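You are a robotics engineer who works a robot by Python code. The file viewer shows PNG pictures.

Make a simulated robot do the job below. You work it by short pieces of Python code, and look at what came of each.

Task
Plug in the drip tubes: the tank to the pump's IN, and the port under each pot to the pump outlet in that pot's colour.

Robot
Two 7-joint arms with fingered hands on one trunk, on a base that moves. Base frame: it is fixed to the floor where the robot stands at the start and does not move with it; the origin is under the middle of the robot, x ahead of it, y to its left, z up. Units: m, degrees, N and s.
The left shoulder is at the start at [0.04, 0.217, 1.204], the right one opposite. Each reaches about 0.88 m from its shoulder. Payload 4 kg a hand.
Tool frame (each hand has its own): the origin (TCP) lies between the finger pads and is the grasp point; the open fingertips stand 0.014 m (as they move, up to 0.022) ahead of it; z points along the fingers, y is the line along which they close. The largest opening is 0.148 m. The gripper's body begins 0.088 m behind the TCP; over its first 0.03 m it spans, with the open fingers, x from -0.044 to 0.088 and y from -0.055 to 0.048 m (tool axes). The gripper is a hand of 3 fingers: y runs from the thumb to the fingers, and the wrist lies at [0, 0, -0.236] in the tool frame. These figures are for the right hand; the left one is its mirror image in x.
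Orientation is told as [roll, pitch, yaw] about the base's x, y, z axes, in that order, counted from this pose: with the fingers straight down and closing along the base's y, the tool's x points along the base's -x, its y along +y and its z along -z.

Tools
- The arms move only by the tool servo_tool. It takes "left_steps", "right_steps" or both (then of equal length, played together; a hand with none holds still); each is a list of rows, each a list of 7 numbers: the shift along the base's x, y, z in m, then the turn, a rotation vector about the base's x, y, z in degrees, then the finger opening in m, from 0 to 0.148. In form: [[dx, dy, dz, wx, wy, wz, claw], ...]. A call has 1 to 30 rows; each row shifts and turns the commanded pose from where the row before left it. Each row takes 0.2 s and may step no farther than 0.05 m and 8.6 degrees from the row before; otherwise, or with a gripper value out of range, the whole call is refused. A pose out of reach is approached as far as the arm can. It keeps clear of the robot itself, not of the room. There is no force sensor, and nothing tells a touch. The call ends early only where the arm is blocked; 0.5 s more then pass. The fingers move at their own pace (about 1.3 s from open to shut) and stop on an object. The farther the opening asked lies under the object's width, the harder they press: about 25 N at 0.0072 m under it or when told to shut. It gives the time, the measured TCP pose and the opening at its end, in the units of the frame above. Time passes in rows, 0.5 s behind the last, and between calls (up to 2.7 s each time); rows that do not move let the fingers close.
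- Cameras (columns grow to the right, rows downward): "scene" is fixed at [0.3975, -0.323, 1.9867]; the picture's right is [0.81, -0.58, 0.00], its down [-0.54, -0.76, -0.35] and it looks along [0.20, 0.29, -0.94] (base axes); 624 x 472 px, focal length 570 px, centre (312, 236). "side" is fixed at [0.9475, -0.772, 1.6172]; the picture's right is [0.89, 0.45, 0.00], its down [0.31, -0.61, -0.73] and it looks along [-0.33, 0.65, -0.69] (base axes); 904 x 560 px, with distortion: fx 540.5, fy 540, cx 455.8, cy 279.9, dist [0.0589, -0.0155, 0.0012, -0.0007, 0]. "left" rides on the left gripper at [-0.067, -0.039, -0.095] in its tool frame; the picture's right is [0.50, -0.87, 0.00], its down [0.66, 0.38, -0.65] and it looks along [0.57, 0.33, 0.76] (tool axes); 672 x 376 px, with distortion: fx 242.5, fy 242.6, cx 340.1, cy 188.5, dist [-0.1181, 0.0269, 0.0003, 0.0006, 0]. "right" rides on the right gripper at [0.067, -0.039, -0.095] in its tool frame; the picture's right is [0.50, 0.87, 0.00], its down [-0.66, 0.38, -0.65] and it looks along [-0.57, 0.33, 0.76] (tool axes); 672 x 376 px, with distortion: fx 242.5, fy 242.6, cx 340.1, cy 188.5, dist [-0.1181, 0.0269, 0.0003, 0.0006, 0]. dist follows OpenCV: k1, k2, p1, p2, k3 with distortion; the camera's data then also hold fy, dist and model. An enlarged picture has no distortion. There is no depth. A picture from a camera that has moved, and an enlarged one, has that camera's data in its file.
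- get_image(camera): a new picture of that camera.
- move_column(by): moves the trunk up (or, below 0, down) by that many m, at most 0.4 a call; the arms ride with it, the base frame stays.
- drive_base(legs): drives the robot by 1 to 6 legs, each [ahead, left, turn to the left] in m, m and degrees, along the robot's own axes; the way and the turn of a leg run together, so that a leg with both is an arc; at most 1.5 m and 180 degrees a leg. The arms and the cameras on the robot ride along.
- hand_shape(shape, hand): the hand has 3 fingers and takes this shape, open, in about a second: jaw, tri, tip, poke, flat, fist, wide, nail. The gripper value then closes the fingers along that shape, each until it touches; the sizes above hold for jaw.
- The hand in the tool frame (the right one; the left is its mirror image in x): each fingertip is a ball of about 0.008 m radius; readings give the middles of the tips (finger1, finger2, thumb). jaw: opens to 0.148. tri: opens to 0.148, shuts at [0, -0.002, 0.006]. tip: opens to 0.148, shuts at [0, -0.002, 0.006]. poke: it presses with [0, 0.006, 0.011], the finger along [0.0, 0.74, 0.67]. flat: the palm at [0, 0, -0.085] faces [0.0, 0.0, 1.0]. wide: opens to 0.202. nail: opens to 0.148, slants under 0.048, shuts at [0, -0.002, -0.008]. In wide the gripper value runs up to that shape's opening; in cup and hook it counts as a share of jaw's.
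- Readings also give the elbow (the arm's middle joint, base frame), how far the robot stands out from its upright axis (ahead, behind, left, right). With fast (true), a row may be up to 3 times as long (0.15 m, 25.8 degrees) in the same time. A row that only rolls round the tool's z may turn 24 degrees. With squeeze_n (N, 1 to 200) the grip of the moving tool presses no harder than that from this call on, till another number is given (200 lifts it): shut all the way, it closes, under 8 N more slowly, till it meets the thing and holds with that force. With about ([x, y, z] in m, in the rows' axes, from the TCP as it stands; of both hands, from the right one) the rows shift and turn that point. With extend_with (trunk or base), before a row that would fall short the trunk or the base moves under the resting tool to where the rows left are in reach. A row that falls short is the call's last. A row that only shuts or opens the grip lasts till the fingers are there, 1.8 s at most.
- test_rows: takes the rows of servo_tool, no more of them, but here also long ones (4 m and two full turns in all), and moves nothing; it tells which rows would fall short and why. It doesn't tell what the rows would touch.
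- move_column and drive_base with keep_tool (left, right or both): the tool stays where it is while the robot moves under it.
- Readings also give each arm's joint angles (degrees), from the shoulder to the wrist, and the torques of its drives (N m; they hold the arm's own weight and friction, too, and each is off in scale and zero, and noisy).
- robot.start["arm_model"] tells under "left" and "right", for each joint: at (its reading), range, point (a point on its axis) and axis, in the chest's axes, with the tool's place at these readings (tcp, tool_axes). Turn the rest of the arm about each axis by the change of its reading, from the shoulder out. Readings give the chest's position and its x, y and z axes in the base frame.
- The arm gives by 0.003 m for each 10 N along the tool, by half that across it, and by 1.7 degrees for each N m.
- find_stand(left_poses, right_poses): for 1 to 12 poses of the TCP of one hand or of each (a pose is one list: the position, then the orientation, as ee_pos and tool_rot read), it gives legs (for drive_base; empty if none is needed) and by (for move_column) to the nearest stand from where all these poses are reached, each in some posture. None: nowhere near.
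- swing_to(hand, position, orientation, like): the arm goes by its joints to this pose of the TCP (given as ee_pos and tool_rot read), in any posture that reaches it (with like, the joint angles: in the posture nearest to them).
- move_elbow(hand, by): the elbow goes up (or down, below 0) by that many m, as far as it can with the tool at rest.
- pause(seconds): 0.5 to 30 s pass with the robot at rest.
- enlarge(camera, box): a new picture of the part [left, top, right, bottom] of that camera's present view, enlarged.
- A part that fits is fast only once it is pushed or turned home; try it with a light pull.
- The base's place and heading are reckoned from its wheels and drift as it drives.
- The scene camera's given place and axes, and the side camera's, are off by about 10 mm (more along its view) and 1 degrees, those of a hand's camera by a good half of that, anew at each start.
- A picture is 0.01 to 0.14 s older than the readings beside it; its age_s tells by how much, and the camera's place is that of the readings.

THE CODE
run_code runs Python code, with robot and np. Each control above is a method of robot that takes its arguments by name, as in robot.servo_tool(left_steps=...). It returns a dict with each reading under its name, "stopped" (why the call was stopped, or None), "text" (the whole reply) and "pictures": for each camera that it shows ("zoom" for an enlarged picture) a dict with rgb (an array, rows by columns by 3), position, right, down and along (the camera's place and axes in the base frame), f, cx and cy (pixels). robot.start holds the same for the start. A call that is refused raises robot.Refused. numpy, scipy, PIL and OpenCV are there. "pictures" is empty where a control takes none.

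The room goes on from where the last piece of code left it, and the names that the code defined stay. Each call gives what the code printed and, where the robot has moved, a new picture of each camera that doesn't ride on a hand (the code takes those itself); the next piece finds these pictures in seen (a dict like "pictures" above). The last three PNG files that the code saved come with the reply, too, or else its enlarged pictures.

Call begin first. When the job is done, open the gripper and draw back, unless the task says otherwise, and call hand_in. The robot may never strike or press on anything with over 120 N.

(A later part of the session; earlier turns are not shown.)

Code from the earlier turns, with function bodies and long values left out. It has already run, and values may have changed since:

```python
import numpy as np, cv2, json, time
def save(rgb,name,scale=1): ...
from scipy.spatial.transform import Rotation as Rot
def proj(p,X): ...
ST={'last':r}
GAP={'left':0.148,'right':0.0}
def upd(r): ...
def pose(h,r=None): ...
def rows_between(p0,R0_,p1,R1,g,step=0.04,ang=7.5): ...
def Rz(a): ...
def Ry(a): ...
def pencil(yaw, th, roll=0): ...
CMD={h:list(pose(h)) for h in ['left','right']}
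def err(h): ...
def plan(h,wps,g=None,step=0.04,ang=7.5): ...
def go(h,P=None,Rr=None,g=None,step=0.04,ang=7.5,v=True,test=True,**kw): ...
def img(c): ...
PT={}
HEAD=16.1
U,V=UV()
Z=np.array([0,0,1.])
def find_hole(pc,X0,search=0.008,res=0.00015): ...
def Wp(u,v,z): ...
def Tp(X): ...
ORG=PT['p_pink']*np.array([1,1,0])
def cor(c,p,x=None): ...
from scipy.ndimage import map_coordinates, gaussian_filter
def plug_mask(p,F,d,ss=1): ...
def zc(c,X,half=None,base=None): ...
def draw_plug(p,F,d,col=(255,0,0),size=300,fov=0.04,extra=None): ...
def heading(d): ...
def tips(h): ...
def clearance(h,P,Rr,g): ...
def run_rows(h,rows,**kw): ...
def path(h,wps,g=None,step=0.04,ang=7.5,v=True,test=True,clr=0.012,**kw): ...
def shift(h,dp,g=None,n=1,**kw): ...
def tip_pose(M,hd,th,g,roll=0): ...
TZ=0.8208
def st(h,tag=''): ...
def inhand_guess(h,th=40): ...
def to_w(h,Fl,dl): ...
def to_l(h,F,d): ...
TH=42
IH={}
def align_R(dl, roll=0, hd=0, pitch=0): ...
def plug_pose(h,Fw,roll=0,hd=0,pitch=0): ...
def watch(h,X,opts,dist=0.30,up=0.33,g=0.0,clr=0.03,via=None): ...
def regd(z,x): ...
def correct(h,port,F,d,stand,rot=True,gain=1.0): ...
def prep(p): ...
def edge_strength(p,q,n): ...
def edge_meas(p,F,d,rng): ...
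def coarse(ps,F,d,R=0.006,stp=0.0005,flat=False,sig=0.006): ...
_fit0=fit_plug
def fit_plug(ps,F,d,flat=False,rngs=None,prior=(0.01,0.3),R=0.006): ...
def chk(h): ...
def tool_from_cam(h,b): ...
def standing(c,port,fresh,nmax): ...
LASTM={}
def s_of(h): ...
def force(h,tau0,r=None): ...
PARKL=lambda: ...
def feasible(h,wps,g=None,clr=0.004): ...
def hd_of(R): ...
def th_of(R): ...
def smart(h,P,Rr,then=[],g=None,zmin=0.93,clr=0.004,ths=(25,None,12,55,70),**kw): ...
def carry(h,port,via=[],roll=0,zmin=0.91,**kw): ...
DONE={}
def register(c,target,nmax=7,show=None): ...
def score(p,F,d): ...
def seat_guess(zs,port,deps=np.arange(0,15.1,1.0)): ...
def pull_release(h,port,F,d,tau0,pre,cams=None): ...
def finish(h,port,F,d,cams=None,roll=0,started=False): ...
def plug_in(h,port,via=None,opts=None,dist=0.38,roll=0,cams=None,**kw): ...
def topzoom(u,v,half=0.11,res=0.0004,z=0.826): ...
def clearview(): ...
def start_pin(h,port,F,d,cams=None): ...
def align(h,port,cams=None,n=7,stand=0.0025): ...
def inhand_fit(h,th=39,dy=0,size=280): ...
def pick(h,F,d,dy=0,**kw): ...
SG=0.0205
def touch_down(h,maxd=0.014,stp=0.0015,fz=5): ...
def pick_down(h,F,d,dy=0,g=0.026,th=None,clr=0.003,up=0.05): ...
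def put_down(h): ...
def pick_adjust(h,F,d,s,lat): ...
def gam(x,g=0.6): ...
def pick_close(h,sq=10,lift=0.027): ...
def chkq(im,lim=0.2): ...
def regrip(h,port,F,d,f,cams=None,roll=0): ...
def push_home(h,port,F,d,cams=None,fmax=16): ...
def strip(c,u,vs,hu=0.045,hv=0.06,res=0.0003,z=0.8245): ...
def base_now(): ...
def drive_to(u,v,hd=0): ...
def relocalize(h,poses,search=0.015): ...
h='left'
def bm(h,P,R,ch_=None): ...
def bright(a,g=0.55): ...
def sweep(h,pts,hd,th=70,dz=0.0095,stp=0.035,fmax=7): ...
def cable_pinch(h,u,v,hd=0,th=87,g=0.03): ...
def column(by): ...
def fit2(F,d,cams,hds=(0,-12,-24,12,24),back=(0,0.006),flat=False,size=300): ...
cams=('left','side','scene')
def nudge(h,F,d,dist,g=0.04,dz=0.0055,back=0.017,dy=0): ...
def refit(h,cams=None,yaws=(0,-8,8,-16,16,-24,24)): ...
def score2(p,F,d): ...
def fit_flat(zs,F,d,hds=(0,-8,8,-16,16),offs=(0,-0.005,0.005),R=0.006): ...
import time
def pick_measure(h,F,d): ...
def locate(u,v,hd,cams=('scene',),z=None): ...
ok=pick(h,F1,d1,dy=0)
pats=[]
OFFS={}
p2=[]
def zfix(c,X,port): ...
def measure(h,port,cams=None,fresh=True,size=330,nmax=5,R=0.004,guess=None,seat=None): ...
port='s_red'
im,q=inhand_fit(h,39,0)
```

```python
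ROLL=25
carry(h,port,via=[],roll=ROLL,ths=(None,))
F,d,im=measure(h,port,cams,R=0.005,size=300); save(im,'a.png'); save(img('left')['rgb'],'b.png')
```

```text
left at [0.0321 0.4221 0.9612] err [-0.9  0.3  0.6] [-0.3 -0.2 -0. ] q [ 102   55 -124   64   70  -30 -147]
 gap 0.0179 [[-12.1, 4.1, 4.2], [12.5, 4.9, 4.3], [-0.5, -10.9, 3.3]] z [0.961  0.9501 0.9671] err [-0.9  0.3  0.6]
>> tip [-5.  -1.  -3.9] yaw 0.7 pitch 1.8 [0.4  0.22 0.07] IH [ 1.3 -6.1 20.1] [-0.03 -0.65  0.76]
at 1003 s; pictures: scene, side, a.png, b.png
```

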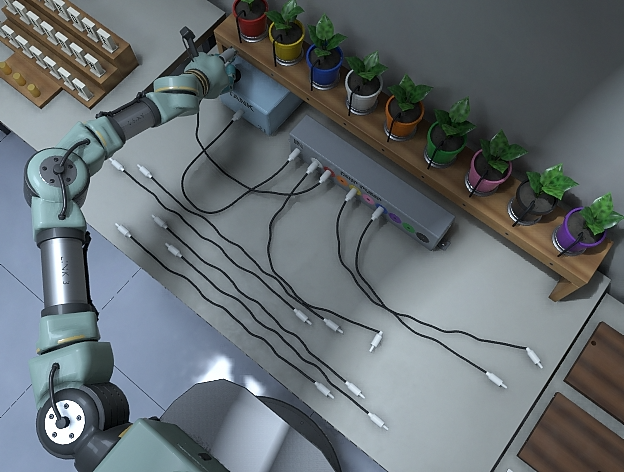

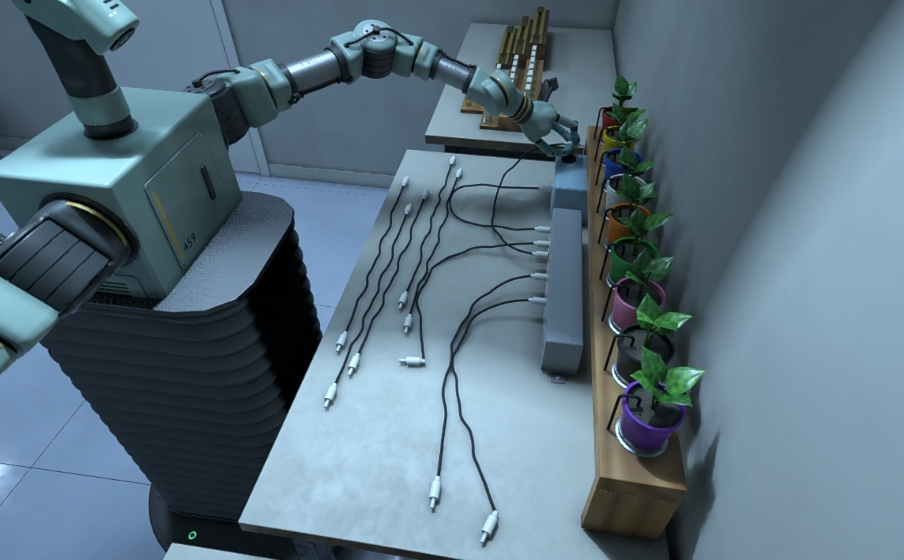

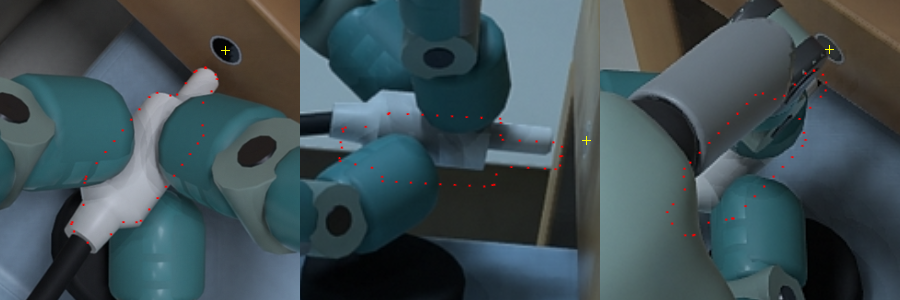

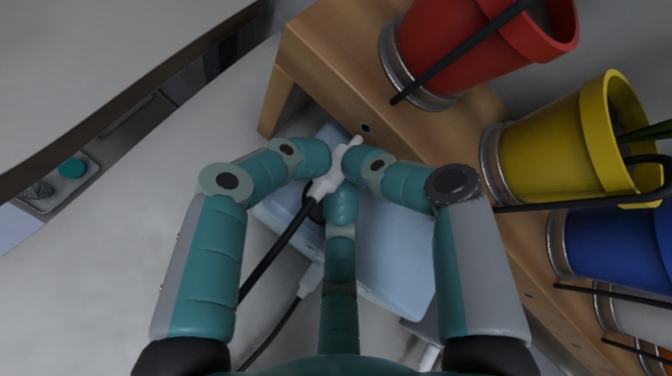

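```python
def fit_multi(zs,F,d,R=0.003,sig=0.003):
    F0=F.copy(); r=F-0.008*d-zs[0]['position']; r/=np.linalg.norm(r)
    F,d,q=fit_plug(zs[:1],F,d,prior=(0.001,0.06),R=R)
    if len(zs)==1: return F,d,q
    r=F-0.008*d-zs[0]['position']; r/=np.linalg.norm(r); F=F-((F-F0)@r)*r
    n=np.cross(r,d); n/=np.linalg.norm(n); c=[]
    for an in (0,-3,3,-6,6):
        d1=Rot.from_rotvec(np.radians(an)*n).apply(d)
        for t in np.arange(-0.004,0.0041,0.0005):
            F1=F-0.012*d+0.012*d1+t*r; c.append((sum(score2(z,F1,d1) for z in zs[1:])*np.exp(-0.12*(t/sig)**2-0.03*(an/4)**2),F1,d1))
    c.sort(key=lambda x:-x[0]); s,F,d=c[0]
    return _fit0(zs,F,d,rngs=(0.0008,0.0005,0.0004),prior=(0.001,0.06))
def measure(h,port,cams=None,fresh=True,size=330,nmax=5,R=0.004,guess=None,seat=None):
    o='left' if h=='right' else 'right'; cams=cams or (h,o,'side'); zs=[]
    x,b=register(h,port,nmax); p,Rt=tool_from_cam(h,regd(b,x)); F,d=p+Rt@IH[h][0],Rt@IH[h][1]
    if guess is not None: F,d=guess
    if seat is not None: F,d=PT[port]-0.004*U,U
    for c in cams:
        if c==h: zs.append(regd(zc(c,F-0.006*d-x[:3],110,b),x))
        elif c==o: xo,bo=standing(c,port,fresh,nmax); zs.append(regd(zc(c,F-0.003*d-xo[:3],56,bo),xo))
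        else: zs.append(zfix(c,F,port))
    if seat is not None: F,d=seat_guess(zs,port,np.arange(seat[0],seat[1]+0.01,0.7)); F,d,q=_fit0(zs,F,d,rngs=(0.0008,0.0005,0.0004),prior=(0.0005,0.03))
    else: F,d,q=fit_multi(zs,F,d,R=R)
    IH[h]=(Rt.T@(F-p),Rt.T@d)
    off=(Tp(F+0.0139*d)-Tp(PT[port]))*1000; dt=Tp(ORG+d); LASTM.update(off=off,q=q,p=p,zs=zs)
    print('>> tip',off.round(1),'yaw %.1f pitch %.1f'%(np.degrees(np.arctan2(dt[1],dt[0])),np.degrees(np.arcsin(dt[2]))),q,'IH',(IH[h][0]*1000).round(1),IH[h][1].round(2))
    return F,d,np.hstack([draw_plug(z,F,d,size=size,fov=0.033,extra=[PT[port]]) for z in zs])
im,q=inhand_fit(h,39,0)
cams=('left','side'); t0=time.time()
F,d,im=measure(h,port,cams,R=0.003,size=400); save(im,'a.png'); print(time.time()-t0)
```

```text
inhand [-1.3 -7.1 15.3] yaw -0.2 th 40.2 [0.47] s [15.7 16.2  6.7]
>> tip [-7.5 -0.7 -0.4] yaw -0.4 pitch 1.0 [0.45 0.32] IH [-0.8 -6.9 16.2] [-0.01 -0.65  0.76]
11.288557529449463
at 1003 s; pictures: a.png
```

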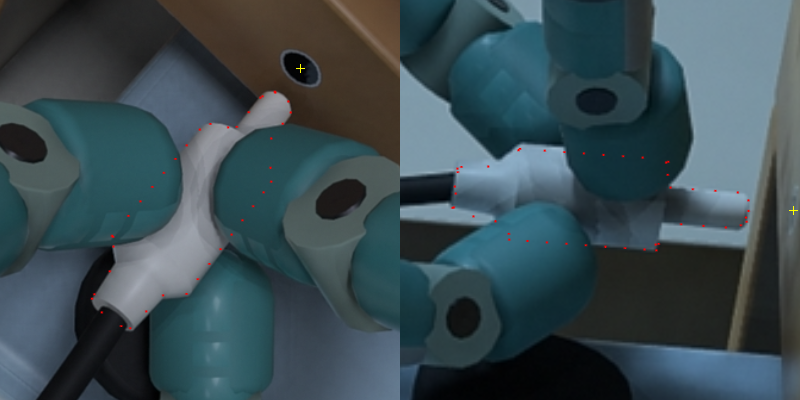

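```python
F,d,im=align(h,port,cams); save(im,'a.png')
F,d,im,tau0,f=start_pin(h,port,F,d,cams); save(im,'b.png')
```

```text
>> tip [-7.6 -0.7 -0.4] yaw -0.3 pitch 1.1 [0.42 0.37] IH [-0.8 -6.8 16.1] [-0.01 -0.65  0.76]
>> tip [-2.2  1.  -1.6] yaw 0.6 pitch -1.9 [0.38 0.34] IH [-0.7 -6.5 16.6] [ 0.   -0.62  0.78]
>> tip [-2.5  0.6 -0.3] yaw -0.2 pitch 1.5 [0.41 0.37] IH [-0.2 -6.7 17.2] [-0.01 -0.65  0.76]
>> tip [-2.7 -0.9  0.6] yaw -0.3 pitch 0.3 [0.42 0.29] IH [-0.4 -6.9 17.1] [-0.01 -0.65  0.76]
>> tip [-2.8 -1.1  1.1] yaw -0.6 pitch 0.3 [0.44 0.32] IH [-0.9 -7.1 15.9] [-0.   -0.65  0.76]
>> tip [-2.2 -0.5  0.6] yaw -0.6 pitch 0.5 [0.49 0.39] IH [-0.8 -7.1 16.1] [-0.01 -0.65  0.76]
>> tip [-2.   1.8 -1.2] yaw 0.9 pitch -0.5 [0.32 0.4 ] IH [ 0.2 -6.7 18.2] [-0.02 -0.65  0.76]
Traceback (most recent call last):
  File "code158", line 1, in <module>
    F,d,im=align(h,port,cams); save(im,'a.png')
           ~~~~~^^^^^^^^^^^^^
  File "code70", line 20, in align
    else: save(np.vstack(ims[-2:]),'a.png'); raise RuntimeError('not aligned')
                                             ^^^^^^^^^^^^^^^^^^^^^^^^^^^^^^^^^
RuntimeError: not aligned
at 1008 s; pictures: scene, side, a.png
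```

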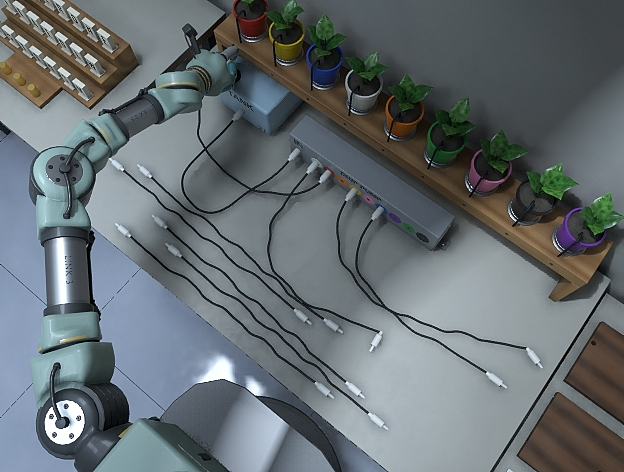

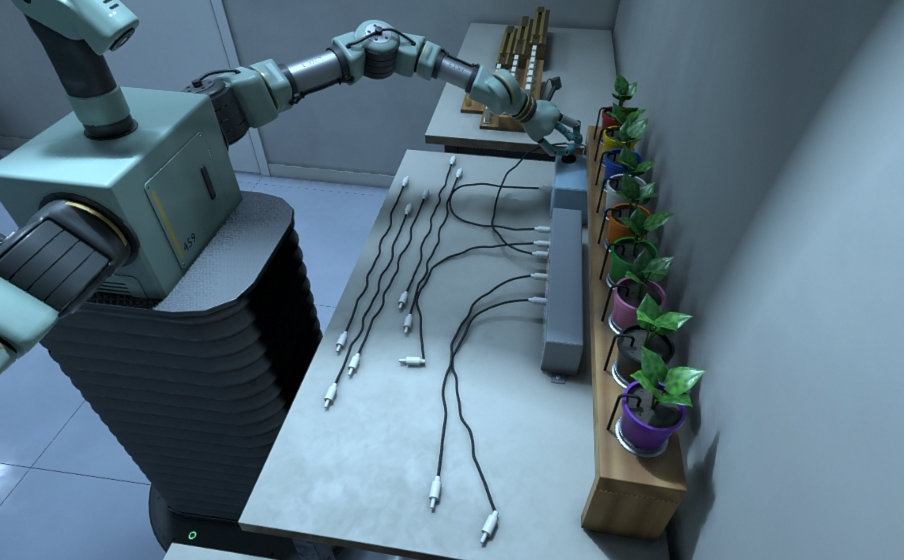

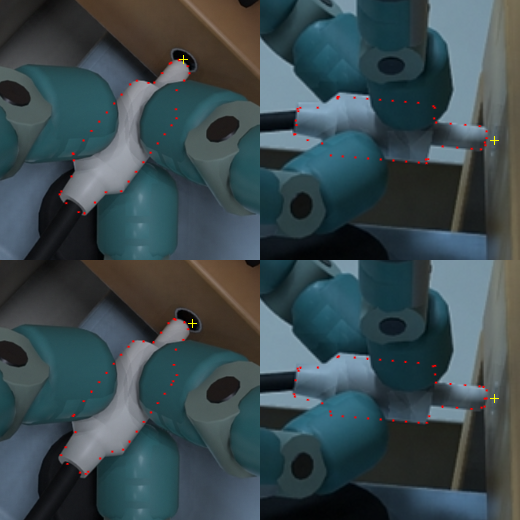

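```python
def rim_fix(z,port,F,d,R=0.0025,dbg=None):
    X=PT[port]; an=np.linspace(0,2*np.pi,72,endpoint=False); dirs=np.cos(an)[:,None]*V+np.sin(an)[:,None]*Z
    f=z['rgb'].astype(np.float32); G=gaussian_filter(np.log(f[...,2]+10),0.7); prep(z)
    M=cv2.dilate(plug_mask(z,F,d),np.ones((7,7),np.uint8))>0; bad=(M|(cv2.dilate(z['teal'],np.ones((5,5),np.uint8))>0)).astype(np.float32)
    def S(I,q,o=1): return map_coordinates(I,[q[...,1],q[...,0]],order=o,mode='nearest')
    uv=[proj(z,X+r*dirs) for r in (RR-0.0006,RR,RR+0.0006)]; sc=z['f']/((X-z['position'])@z['along'])
    c=np.zeros(2)
    for rng,stp in ((R,0.0002),(0.0003,0.00004)):
        g=np.arange(-rng,rng+1e-9,stp)*sc; sh=c+np.stack(np.meshgrid(g,g),-1).reshape(-1,2); q=[u[None]+sh[:,None] for u in uv]
        vis=(S(bad,q[1],0)<0.5)&(S(bad,q[2],0)<0.5); mid=S(G,q[1]); s=np.clip(np.minimum(mid-S(G,q[0]),mid-S(G,q[2])),-0.05,0.6)
        tot=(s*vis).sum(1)/72; c=sh[tot.argmax()]; b=tot.max(); nv=vis[tot.argmax()].mean()
    z2=dict(z); z2['position']=z['position']-(c[0]*z['right']+c[1]*z['down'])/sc
    return z2,c/sc*1000,b,nv
RR=0.0038
zs=LASTM['zs']
for RR in (0.0035,0.0036,0.0037,0.0038,0.0039,0.004):
    Fq,dq=Wp(*(Tp(PT[port])+LASTM['off']/1000))-0.0139*U,U
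    z2,c,b,nv=rim_fix(zs[0],port,Fq,dq); print(RR,c.round(2),round(b,3),nv)
an=np.linspace(0,2*np.pi,12,endpoint=False)
RR=0.0038; z2,c,b,nv=rim_fix(zs[0],port,Fq,dq)
im=z2['rgb'].copy()
for u in proj(z2,PT[port]+RR*(np.cos(an)[:,None]*V+np.sin(an)[:,None]*Z)): cv2.circle(im,(int(round(u[0])),int(round(u[1]))),1,(255,0,0),-1)
u=proj(z2,PT[port])[0].astype(int); save(cv2.resize(im[max(0,u[1]-50):u[1]+50,u[0]-50:u[0]+50],None,fx=4,fy=4),'a.png')
```

```text
0.0035 [-1.28 -1.16] 0.161 0.7361111111111112
0.0036 [-1.2  -1.08] 0.175 0.75
0.0037 [-1.04 -0.96] 0.217 0.75
0.0038 [-0.96 -0.76] 0.27 0.7361111111111112
0.0039 [-1.   -0.76] 0.337 0.75
0.004 [-1.08 -0.76] 0.346 0.75
at 1008 s; pictures: a.png
```

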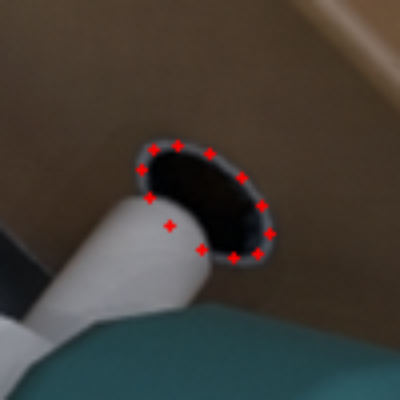

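```python
RR=0.00395
def measure(h,port,cams=None,fresh=True,size=330,nmax=5,R=0.004,guess=None,seat=None):
    o='left' if h=='right' else 'right'; cams=cams or (h,o,'side'); zs=[]; rim=''
    x,b=register(h,port,nmax); p,Rt=tool_from_cam(h,regd(b,x)); F,d=p+Rt@IH[h][0],Rt@IH[h][1]
    if guess is not None: F,d=guess
    if seat is not None: F,d=PT[port]-0.004*U,U
    for c in cams:
        if c==h:
            z=regd(zc(c,F-0.006*d-x[:3],110,b),x)
            if seat is None and port.startswith('s_'):
                z2,cc,bb,nv=rim_fix(z,port,F,d); rim=' rim %s %.2f %.2f'%(cc.round(1),bb,nv)
                if bb>0.09 and nv>0.3 and bb/nv>0.22: dlt=z2['position']-z['position']; p=p+dlt; F=F+dlt; z=z2
                else: rim+=' X'
            zs.append(z)
        elif c==o: xo,bo=standing(c,port,fresh,nmax); zs.append(regd(zc(c,F-0.003*d-xo[:3],56,bo),xo))
        else: zs.append(zfix(c,F,port))
    if seat is not None: F,d=seat_guess(zs,port,np.arange(seat[0],seat[1]+0.01,0.7)); F,d,q=_fit0(zs,F,d,rngs=(0.0008,0.0005,0.0004),prior=(0.0005,0.03))
    else: F,d,q=fit_multi(zs,F,d,R=R)
    IH[h]=(Rt.T@(F-p),Rt.T@d)
    off=(Tp(F+0.0139*d)-Tp(PT[port]))*1000; dt=Tp(ORG+d); LASTM.update(off=off,q=q,p=p,zs=zs)
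    print('>> tip',off.round(1),'yaw %.1f pitch %.1f'%(np.degrees(np.arctan2(dt[1],dt[0])),np.degrees(np.arcsin(dt[2]))),q,'IH',(IH[h][0]*1000).round(1),IH[h][1].round(2),rim)
    return F,d,np.hstack([draw_plug(z,F,d,size=size,fov=0.033,extra=[PT[port]]) for z in zs])
def correct(h,port,F,d,stand,rot=True,gain=1.0,rmin=0.035):
    tip=F+0.0139*d; goal=PT[port]-stand*U
    w=np.cross(d,U); Rw=Rot.from_rotvec(w*(0.8 if rot and np.linalg.norm(w)>rmin else 0)).as_matrix()
    Fr,dr=to_w(h,*IH[h]); arm=pose(h)[0]-(Fr+0.0139*dr)
    dp=gain*(goal-tip)+(Rw@arm-arm)
    rows=rows_between(np.zeros(3),np.eye(3),dp,Rw,GAP[h],0.008,3)
    return run_rows(h,rows+[[0,0,0,0,0,0,GAP[h]]])
inhand_fit(h,39,0)
F,d,im=align(h,port,cams); save(im,'a.png')
```

```text
inhand [-1.2 -7.5 15.5] yaw -0.4 th 40.1 [0.45] s [16.  16.6  6.4]
>> tip [-2.6 -0.4  0.5] yaw -0.1 pitch 0.0 [0.35 0.35] IH [-0.3 -6.9 17. ] [-0.01 -0.65  0.76]  rim [-0.6 -0.3] 0.31 0.68
>> tip [-2.6 -0.6 -0. ] yaw -0.4 pitch -0.1 [0.45 0.29] IH [-0.7 -7.2 16.3] [-0.   -0.65  0.76]  rim [0.  0.1] 0.33 0.75
at 1008 s; pictures: scene, side, a.png
```

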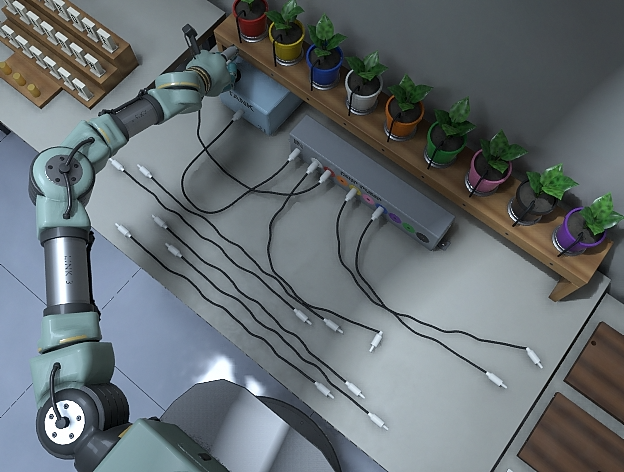

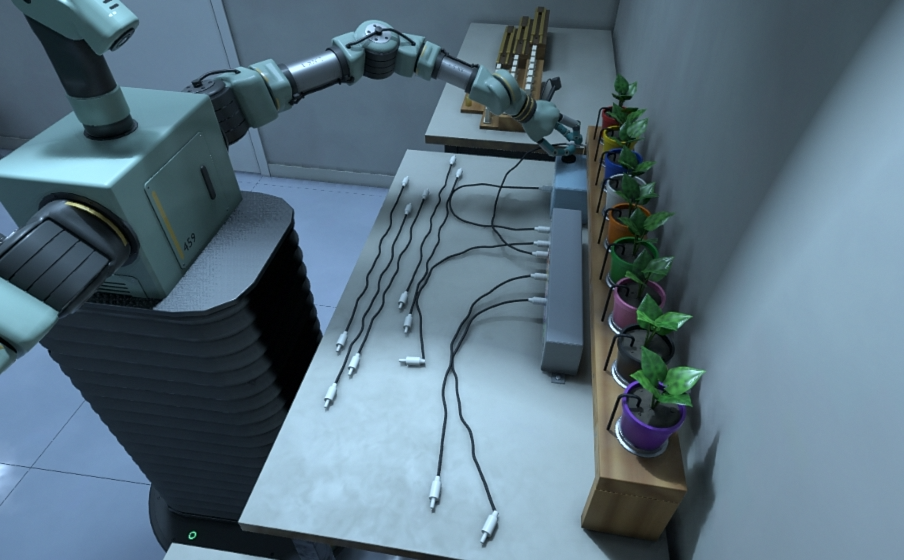

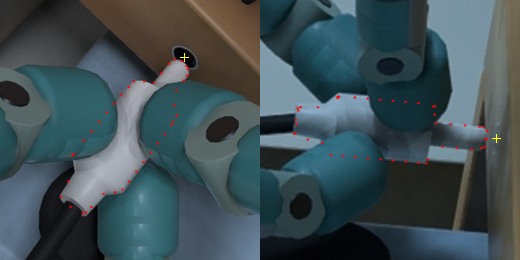

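```python
def chkq(im,lim=0.2):
    off=LASTM['off']
    if sorted(LASTM['q'])[-1]<0.2 or np.mean(LASTM['q'])<0.17 or np.hypot(off[1],off[2])>2.3: save(im,'a.png'); raise RuntimeError('doubtful fit')
def start_pin(h,port,F,d,cams=None):
    tau0=ST['last'][h+'_joint torques']; off=LASTM['off']
    shift(h,(0.0042-off[0]/1000)*U-0.7*((off[1]+0.1)*V+(off[2]+0.1)*Z)/1000,n=4); f=force(h,tau0)
    F,d,im=measure(h,port,cams,R=0.003,size=260); off=LASTM['off']; print('force',f)
    if off[0]<1.8 or np.hypot(off[1],off[2])>1.8: save(im,'a.png'); raise RuntimeError('pin not in')
    for i in range(2):
        shift(h,(0.0065 if i==0 else 0.004)*U,n=3); f=force(h,tau0); print('force',f)
        F,d,im=measure(h,port,cams,size=260,seat=(off[0]-1,min(14.7,off[0]+8))); off=LASTM['off']; chkq(im)
        if off[0]>6.8 or f[0]>12: break
    return F,d,im,tau0,f
F,d,im,tau0,f=start_pin(h,port,F,d,cams); save(im,'b.png')
```

```text
>> tip [ 2.1  0.1 -0.2] yaw -0.0 pitch -0.8 [0.38 0.27] IH [-0.7 -7.1 16.2] [-0.01 -0.64  0.77]  rim [-0.1 -0.1] 0.07 0.12 X
force [-0.6 -0.2  0.3]
force [ 2.2 -0.4  0.2]
left reg [-0.5  0.1 -0.5] [ 0.05  0.06 -0.06] {'s_white': 0.0}
>> tip [ 8.6  1.  -0.9] yaw 0.2 pitch -0.9 [0.27 0.22] IH [-0.3 -6.5 17.2] [-0.01 -0.63  0.77]
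at 1011 s; pictures: scene, side, b.png
```

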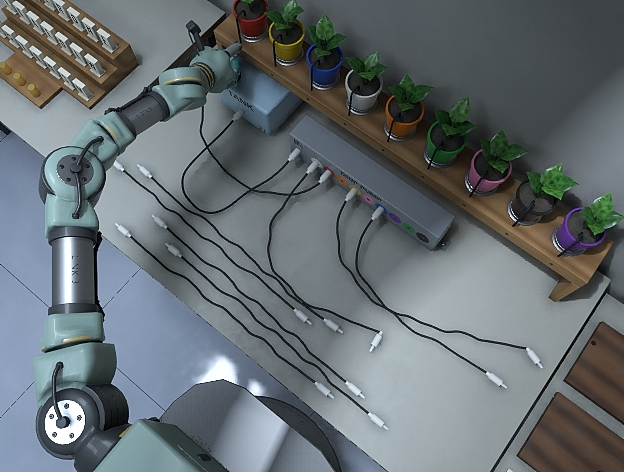

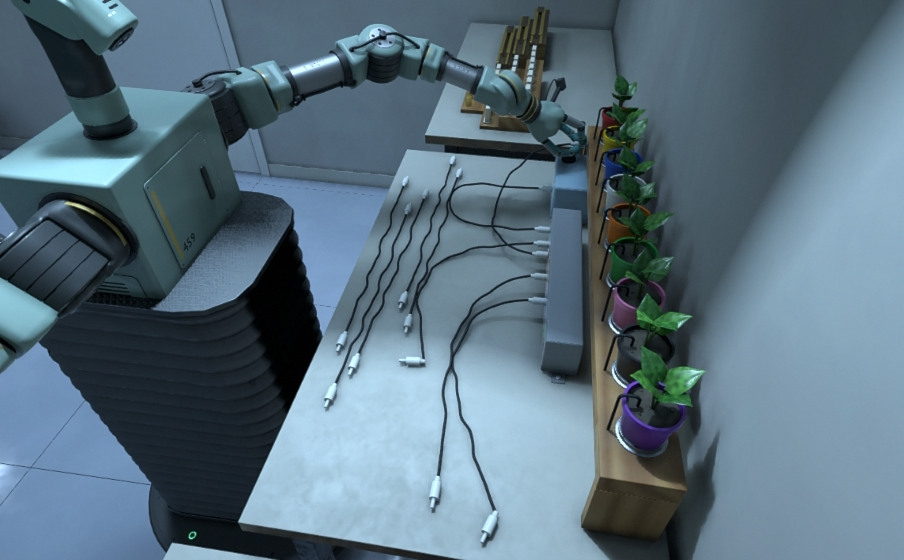

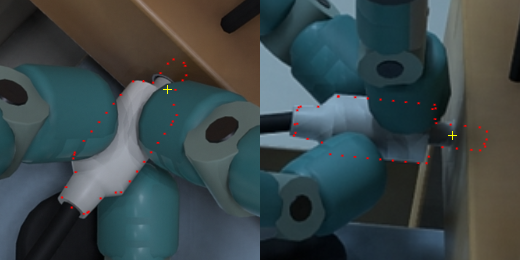

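```python
finish(h,port,F,d,cams,roll=ROLL,started=True); print(DONE)
```

```text
left reg [-0.8 -0.2 -0. ] [-0.02  0.04 -0.11] {'s_white': 0.0}
>> tip [ 8.9  1.2 -2.5] yaw -1.0 pitch -3.3 [0.34 0.14] IH [-0.3 -5.7 16.8] [ 0.03 -0.61  0.79] 
Traceback (most recent call last):
  File "code162", line 1, in <module>
    finish(h,port,F,d,cams,roll=ROLL,started=True); print(DONE)
    ~~~~~~^^^^^^^^^^^^^^^^^^^^^^^^^^^^^^^^^^^^^^^^
  File "code64", line 53, in finish
    F,d,im=regrip(h,port,F,d,f,cams,roll)
           ~~~~~~^^^^^^^^^^^^^^^^^^^^^^^^
  File "code90", line 7, in regrip
    F,d,im=measure(h,port,cams,size=260,seat=(max(0,dep-4),min(14.7,dep+4))); chkq(im); dep=LASTM['off'][0]
                                                                              ~~~~^^^^
  File "code161", line 3, in chkq
    if sorted(LASTM['q'])[-1]<0.2 or np.mean(LASTM['q'])<0.17 or np.hypot(off[1],off[2])>2.3: save(im,'a.png'); raise RuntimeError('doubtful fit')
                                                                                                                ^^^^^^^^^^^^^^^^^^^^^^^^^^^^^^^^^^
RuntimeError: doubtful fit
at 1012 s; pictures: scene, side, a.png
```

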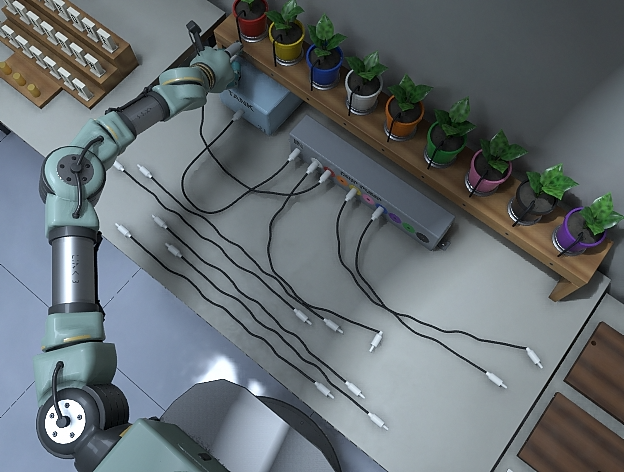

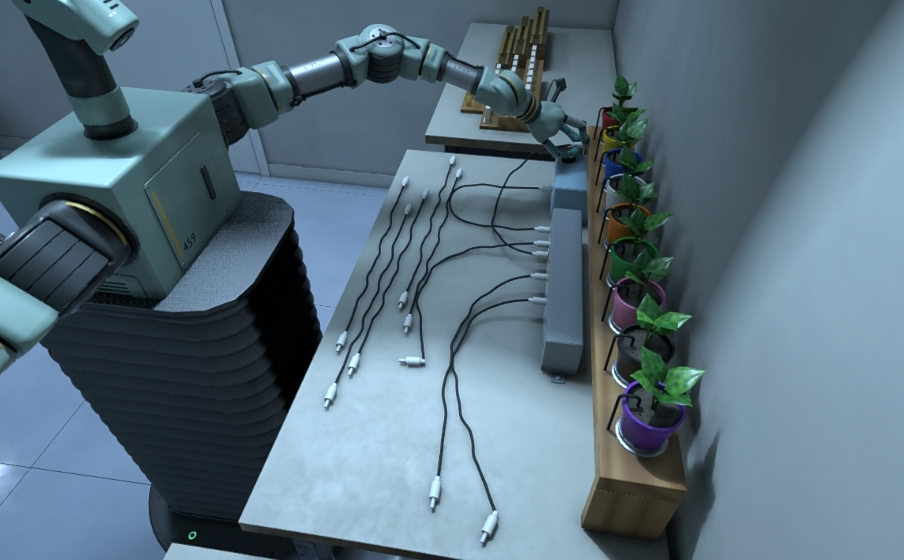

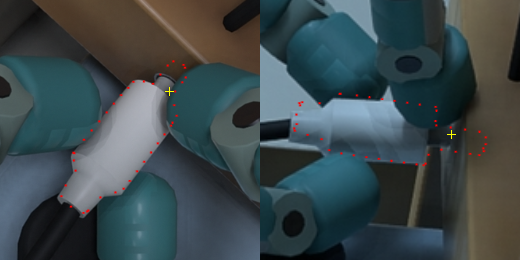

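```python
def seat_pose(port,dep,yw,pt):
    d=Rz(HEAD+yw)@Ry(-pt)@np.array([1.,0,0]); s=dep/1000
    return PT[port]+0.5*s*U+(0.5*s-0.0139)*d,d
def seat_fit(zs,port,lo,hi):
    def sc(x): F,d=seat_pose(port,*x); return sum(score2(z,F,d) for z in zs)/len(zs)*np.exp(-0.02*((x[1]/4)**2+(x[2]/5)**2))
    c=[(sc((dep,0,pt)),(dep,0,pt)) for dep in np.arange(lo,hi+0.01,0.5) for pt in ((0,3,6,-3) if dep<12 else (0,2,-2))]
    s,x=max(c); x=np.array(x,float)
    for stp in ([0.3,1.5,1.5],[0.15,0.7,0.7]):
        for it in range(3):
            imp=False
            for k in range(3):
                for sg in (1,-1):
                    y=x.copy(); y[k]+=sg*stp[k]; s2=sc(y)
                    if s2>s+1e-4 and y[0]<14.9: s,x,imp=s2,y,True; break
            if not imp: break
    return x,s
_measure_free=measure
def measure(h,port,cams=None,fresh=True,size=330,nmax=5,R=0.004,guess=None,seat=None):
    if seat is None: return _measure_free(h,port,cams,fresh,size,nmax,R,guess)
    o='left' if h=='right' else 'right'; cams=cams or (h,o,'side'); F,d=PT[port]-0.004*U,U; zs=[]
    for c in cams:
        if c==o: xo,bo=standing(c,port,fresh,nmax); zs.append(regd(zc(c,F-0.003*d-xo[:3],56,bo),xo))
        elif c!=h: zs.append(zfix(c,F,port))
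    x,s=seat_fit(zs,port,*seat); F,d=seat_pose(port,*x)
    b=cor(h,img(h)); p,Rt=tool_from_cam(h,b); z=zc(h,F-0.008*d,110,b)
    r=F-0.01*d-z['position']; r/=np.linalg.norm(r)
    F1=coarse([z],F,d,0.004,sig=0.005); F1=F1-((F1-F)@r)*r
    F1,d1,q1=_fit0([z],F1,d,rngs=(0.001,0.0006,0.0004),prior=(0.001,0.03))
    dl=(F-0.012*d)-(F1-0.012*d1); dl-=(dl@r)*r; z=dict(z); z['position']=z['position']+dl; p=p+dl
    IH[h]=(Rt.T@(F-p),Rt.T@d); off=np.array([x[0],0,0]); q=np.array([q1[0],round(s,2)]); LASTM.update(off=off,q=q,p=p,zs=[z]+zs,tilt=x[1:])
    print('>> seat depth %.1f yaw %.1f pitch %.1f'%tuple(x),q,'camshift',(Tp(ORG+dl)*1000).round(1),'IH',(IH[h][0]*1000).round(1),IH[h][1].round(2))
    return F,d,np.hstack([draw_plug(z,F,d,size=size,fov=0.033,extra=[PT[port]]) for z in [z]+zs])
t0=time.time(); F,d,im=measure(h,port,cams,size=400,seat=(4,12)); save(im,'a.png'); print(time.time()-t0)
```

```text
>> seat depth 8.2 yaw 0.0 pitch 2.3 [0.49 0.45] camshift [-1.3 -1.8 -0.3] IH [-1.  -6.5 15.6] [-0.03 -0.67  0.74]
6.436357498168945
at 1012 s; pictures: a.png
```

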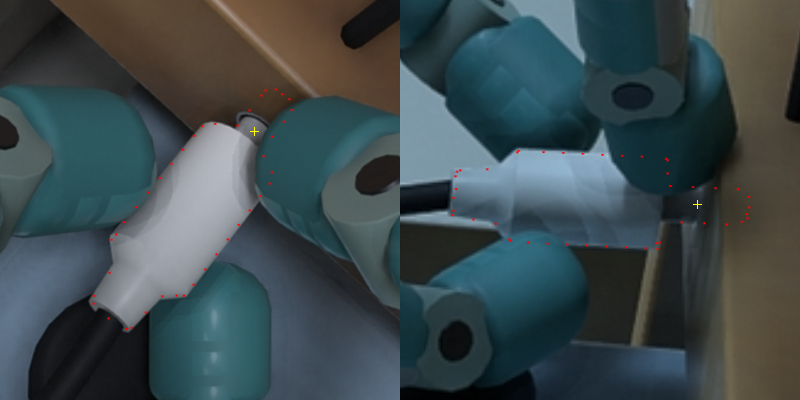

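```python
finish(h,port,F,d,cams,roll=ROLL,started=True); print(DONE)
```

```text
>> seat depth 8.0 yaw -0.7 pitch 3.0 [0.45 0.45] camshift [-1.5 -1.6 -0.4] IH [-0.8 -6.6 15.6] [-0.02 -0.68  0.73]
regrip gap 0.0201 [[-13.3, 6.6, 4.5], [12.3, 5.2, 3.2], [0.6, -10.3, 1.9]] z [0.9606 0.9515 0.9684] err [-2.9 -2.   0.1]
>> seat depth 8.4 yaw -1.5 pitch 0.0 [0.36 0.51] camshift [-1.1  0.3 -0.7] IH [ 0.2 -9.  22. ] [ 0.02 -0.61  0.8 ]
s [23.6 23.3 15.1]
force [19.6  4.3 -2.5]
>> seat depth 14.2 yaw -2.3 pitch 0.0 [0.41 0.43] camshift [-1.  -0.8 -0.4] IH [-0.  -7.5 18.5] [ 0.03 -0.61  0.79]
s [21.  20.3 13.4]
pull force [-6.1  0.   2.3]
>> seat depth 14.5 yaw -0.7 pitch 0.0 [0.37 0.41] camshift [-1.3 -0.  -0.7] IH [-0.5 -8.1 20.1] [ 0.01 -0.6   0.8 ]
>> seat depth 13.7 yaw -1.5 pitch 0.0 [0.59 0.62] camshift [-2.5 -0.2 -1.3] IH [20.6 12.7 70.2] [ 0.02 -0.6   0.8 ]
{'p_yellow': array([14.03, -0.2 ,  0.26]), 'p_red': array([14.  , -0.3 ,  0.07]), 'p_IN': array([14.  , -0.19,  0.36]), 'p_white': array([14.25,  0.22, -0.04]), 'tank': array([13.97, -0.16,  0.13]), 's_red': array([13.7,  0. ,  0. ])}
at 1026 s; pictures: scene, side, b.png
```

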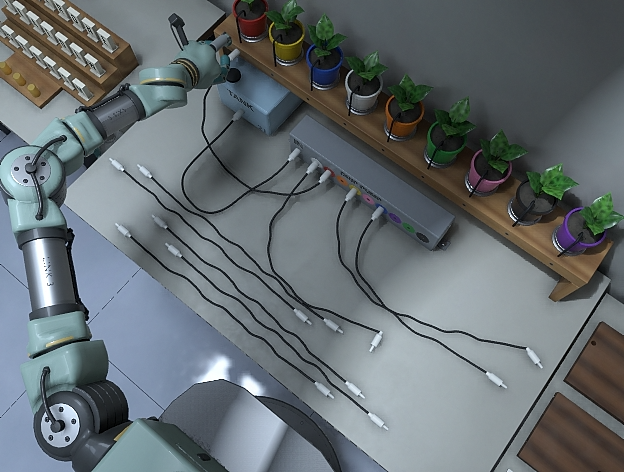

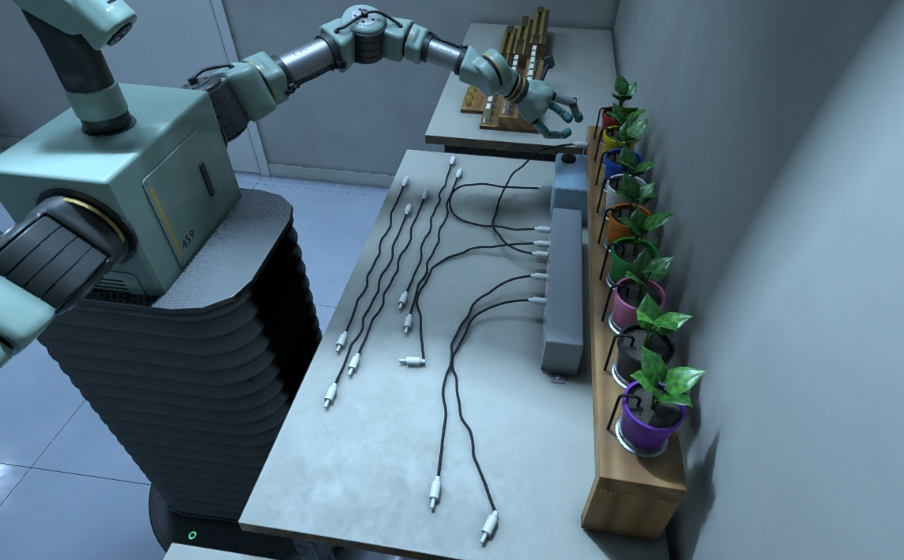

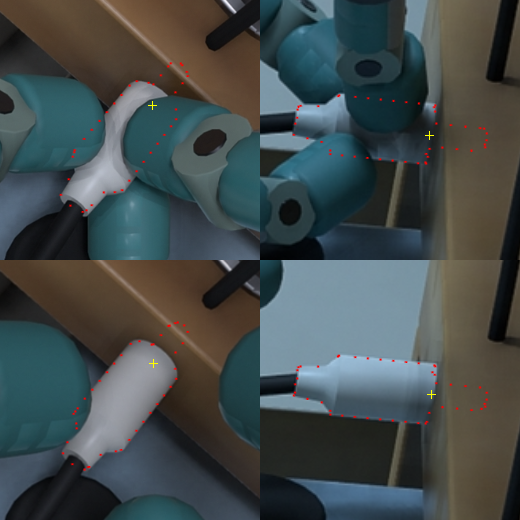

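```python
path(h,[(CMD[h][0]-0.05*U+0.04*Z,CMD[h][1]),(Wp(-0.12,0.25,1.05),pencil(HEAD-5,42))],g=0.026,clr=0.01)
F,d,im=locate(-0.147,-0.442,-90); save(im,'a.png')
for dy in (0,8,15):
    P,Rr=tip_pose(np.r_[(F-SG*d)[:2],TZ+0.008],heading(d)+dy,TH,0.026); print(dy,bm('left',P,Rr),bm('left',P+0.05*Z,Rr))
```

```text
left at [-0.1226  0.2472  1.0503] err [-1.8 -3.4  0.3] [ 0.1 -0.2  0.3] q [ 122   75 -118  114   83  -59 -120]
plug [-0.1457 -0.4428  0.828 ] hd -90.0 [0.72] sc 0.91
0 (10, [81, -13, -111, 47, -51, 39, -69]) (11, [89, -12, -115, 53, -43, 37, -66])
8 (10, [88, -13, -126, 56, -32, 21, -59]) (10, [96, -13, -128, 61, -22, 21, -61])
15 (6, [94, -17, -137, 63, -2, 8, -66]) (6, [102, -17, -137, 67, 5, 9, -69])
at 1028 s; pictures: scene, side, a.png
```

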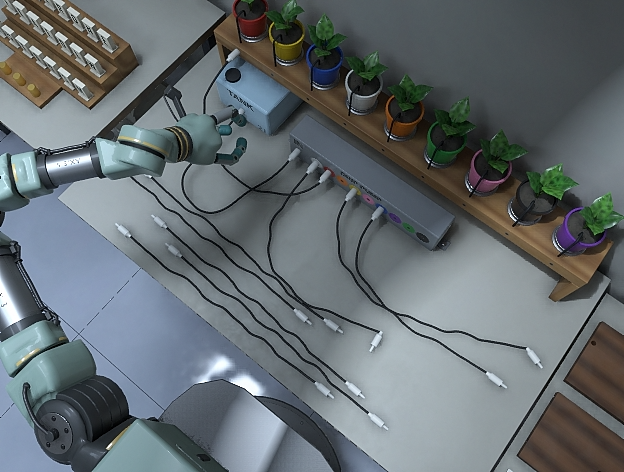

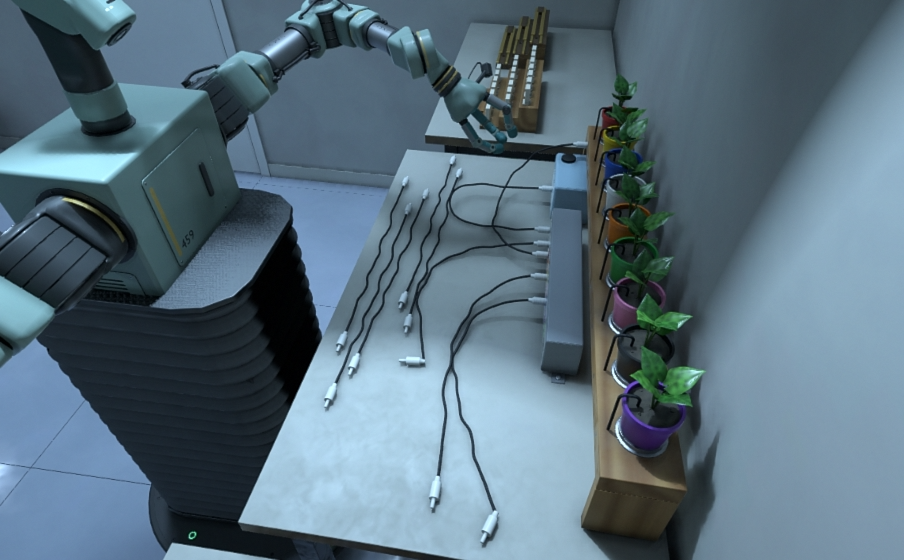

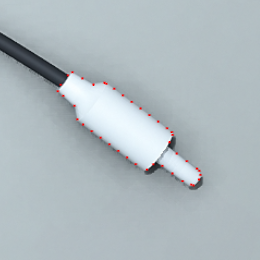

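```python
smart(h,Wp(-0.16,-0.25,0.96),pencil(HEAD-80,42),g=0.026,clr=0.01,ths=(None,25,55))
ok=pick(h,F,d,dy=3); print(ok)
```

```text
left at [-0.1626 -0.2536  0.9615] err [-1.5 -4.2  1.5] [-0.1  0.3  0.3] q [  74   22  -73   98  102  -65 -172]
[(25, 'left hand would fall short: row 1, 2, 3, 4, 5, 10 (row 1: joint 7 at its end (1 is at the shoulder); short by 0.005 m and 1.0 degr'), (None, 'left hand would fall short: row 2, 3, 4, 5, 6, 7 (row 2: joint 7 at its end (1 is at the shoulder); short by 0.014 m and 1.0 degre'), (12, 'left hand would fall short: row 2, 3, 4, 5, 6, 7 (row 2: joint 7 at its end (1 is at the shoulder); short by 0.011 m and 5.0 degre'), (55, 'left hand would fall short: row 5, 6, 7, 8 (row 5: joint 7 at its end (1 is at the shoulder); short by 0.031 m and 6.0 degrees; an'), (70, 'left hand would fall short: row 8, 9, 10, 11, 12 (row 8: joint 7 at its end (1 is at the shoulder); short by 0.015 m and 7.0 degre')]
Traceback (most recent call last):
  File "code166", line 2, in <module>
    ok=pick(h,F,d,dy=3); print(ok)
  File "code75", line 7, in pick
    F,d,s,lat,im=pick_down(h,F,d,dy,**kw); ims=[im]
                 ~~~~~~~~~^^^^^^^^^^^^^^^
  File "code76", line 11, in pick_down
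    smart(h,P+up*Z,Rr,then=[(P+0.006*Z,Rr)],g=g,clr=min(clr,0.002),v=False,ths=(None,) if np.linalg.norm(CMD[h][0]-P)<0.08 else (25,None,12,55,70))
    ~~~~~^^^^^^^^^^^^^^^^^^^^^^^^^^^^^^^^^^^^^^^^^^^^^^^^^^^^^^^^^^^^^^^^^^^^^^^^^^^^^^^^^^^^^^^^^^^^^^^^^^^^^^^^^^^^^^^^^^^^^^^^^^^^^^^^^^^^^^^^^^
  File "code58", line 22, in smart
    print(msgs); raise RuntimeError('no way')
                 ^^^^^^^^^^^^^^^^^^^^^^^^^^^^
RuntimeError: no way
at 1031 s; pictures: scene, side
```

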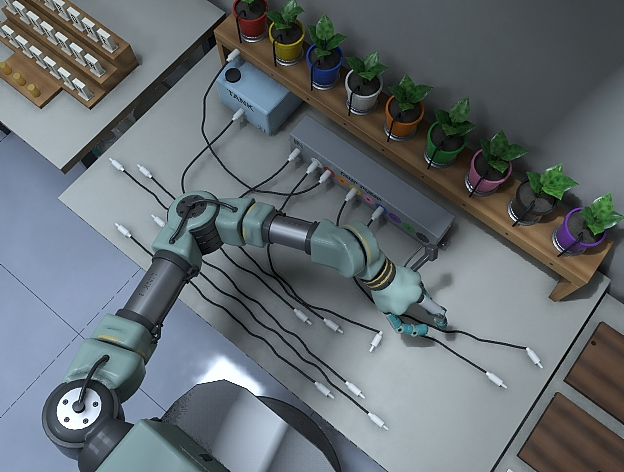

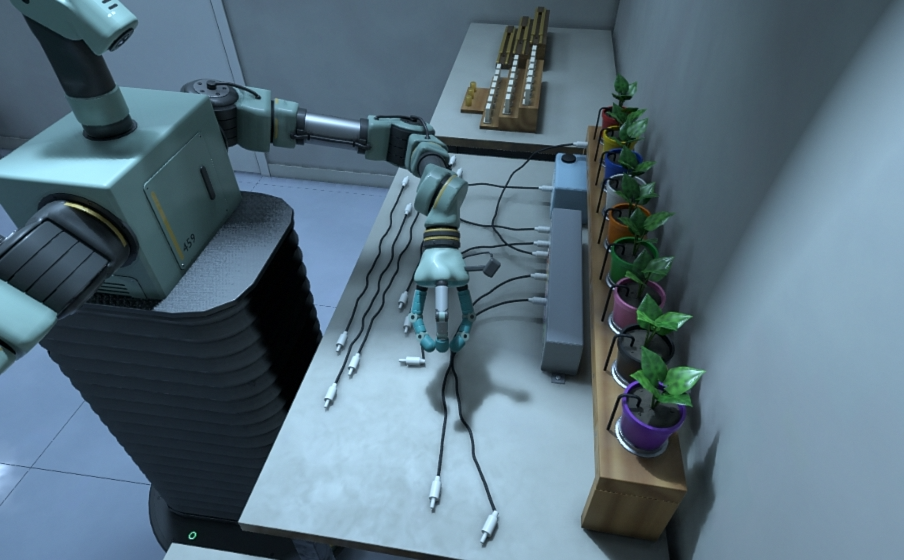

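```python
go(h,Wp(-0.19,-0.24,0.93),pencil(HEAD-62,38),clr=0.01)
r=upd(robot.move_elbow(hand='left',by=0.12)); print(r['text'].split('\n')[0][:200],r['left_joint angles'],err(h))
P,Rr=tip_pose(np.r_[(F-SG*d)[:2],TZ+0.008],heading(d)+3,TH,0.026)
print(feasible(h,[(P+0.05*Z,Rr),(P+0.006*Z,Rr)],0.026,0.002))
```

```text
left at [-0.1921 -0.2412  0.9311] err [-1.7 -1.7  1.1] [-0.  -0.3  0.1] q [  66   25  -74  117   68  -66 -134]
t: 1033.7 [88.7, 25.7, -103.3, 116.7, 53.2, -42.9, -115.8] (array([-1.8927, -1.9349,  0.9   ]), array([ 0.0674, -0.2132, -0.0233]))
(True, 'every row is in reach')
at 1034 s; pictures: scene, side
```

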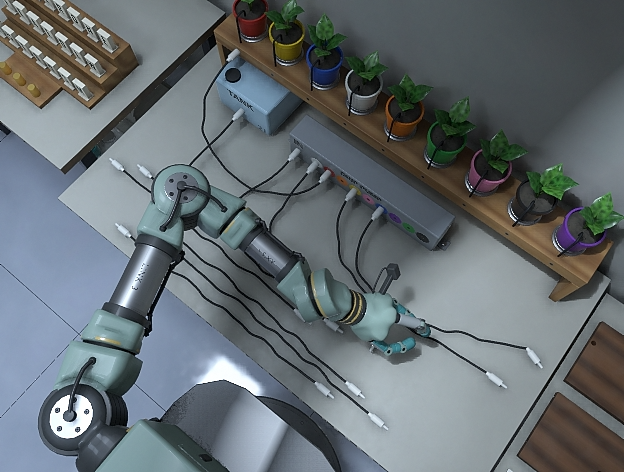

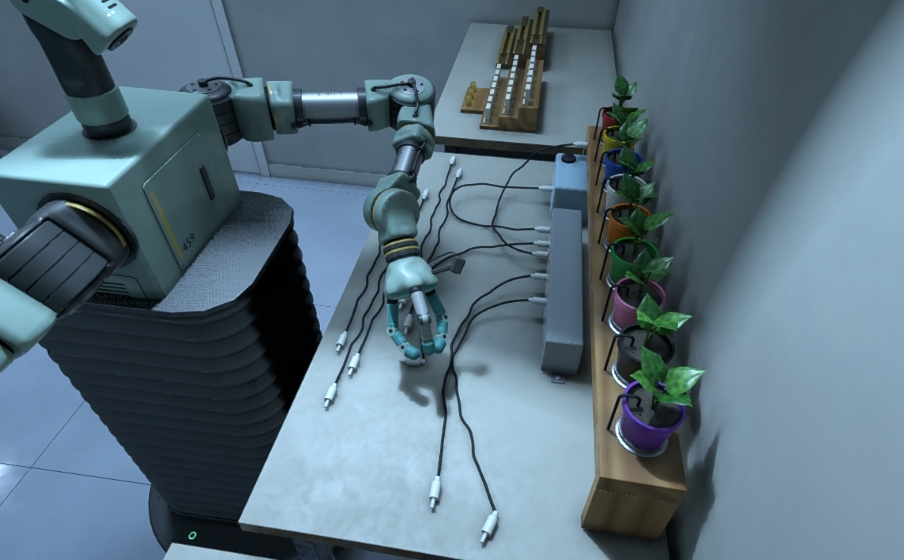

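```python
go(h,P+0.05*Z,Rr,clr=0.005)
ok=pick(h,F,d,dy=3); print(ok)
if ok:
    go(h,Wp(-0.19,-0.33,0.95),pencil(HEAD-78,42),step=0.02,ang=4); st(h)
    z=zc('side',Wp(-0.13,-0.12,0.85),130); save(z['rgb'],'b.png')
```

```text
left at [-0.1485 -0.4271  0.892 ] err [-2.2 -3.   1.4] [-0.2  0.3  0.1] q [  93  -10 -120   61  -39   28  -59]
left at [-0.1449 -0.4223  0.8477] err [-1.3  0.6  1.1] [-0.2  0.   0.2] q [  87  -10 -119   57  -40   28  -63]
touch [(0.8336, -1.1), (0.8305, 0.9), (0.8296, 0.0), (0.8291, -1.8), (0.828, -5.0), (0.8291, -5.7)]
s 18.6 lat 0.7 dyaw -2.6 q [0.55] sc 0.65 tipz [0.8297 0.8284]
0.02 gap 0.022 [[-13.6, 4.0, 3.5], [13.0, 3.2, 2.5], [-0.2, -10.7, 2.3]] z [0.829  0.8303 0.8407] err [-3.2 -2.2  0.3]
0.013 gap 0.0203 [[-12.6, 3.3, 3.2], [12.6, 3.7, 4.0], [-0.2, -10.7, 2.3]] z [0.8298 0.829  0.8408] err [-2.2  0.   1.4]
up gap 0.0203 [[-12.7, 5.0, 3.5], [13.1, 4.8, 3.7], [0.0, -10.9, 2.0]] z [0.8536 0.8537 0.8665] err [-1.9 -1.6 -0.3]
inhand [-1.3 -8.  14.6] yaw 0.7 th 41.4 [0.5] s [17.1 16.5  7.6]
True
left at [-0.1916 -0.3292  0.9518] err [-1.8  0.3  1.8] [-0.   0.1 -0.1] q [ 114    2 -132   98  -32    1  -35]
 gap 0.0209 [[-13.0, 4.5, 3.2], [13.6, 4.5, 2.2], [0.0, -10.9, 2.0]] z [0.9463 0.947  0.9586] err [-1.8  0.3  1.8]
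at 1051 s; pictures: scene, side, c.png, b.png
```

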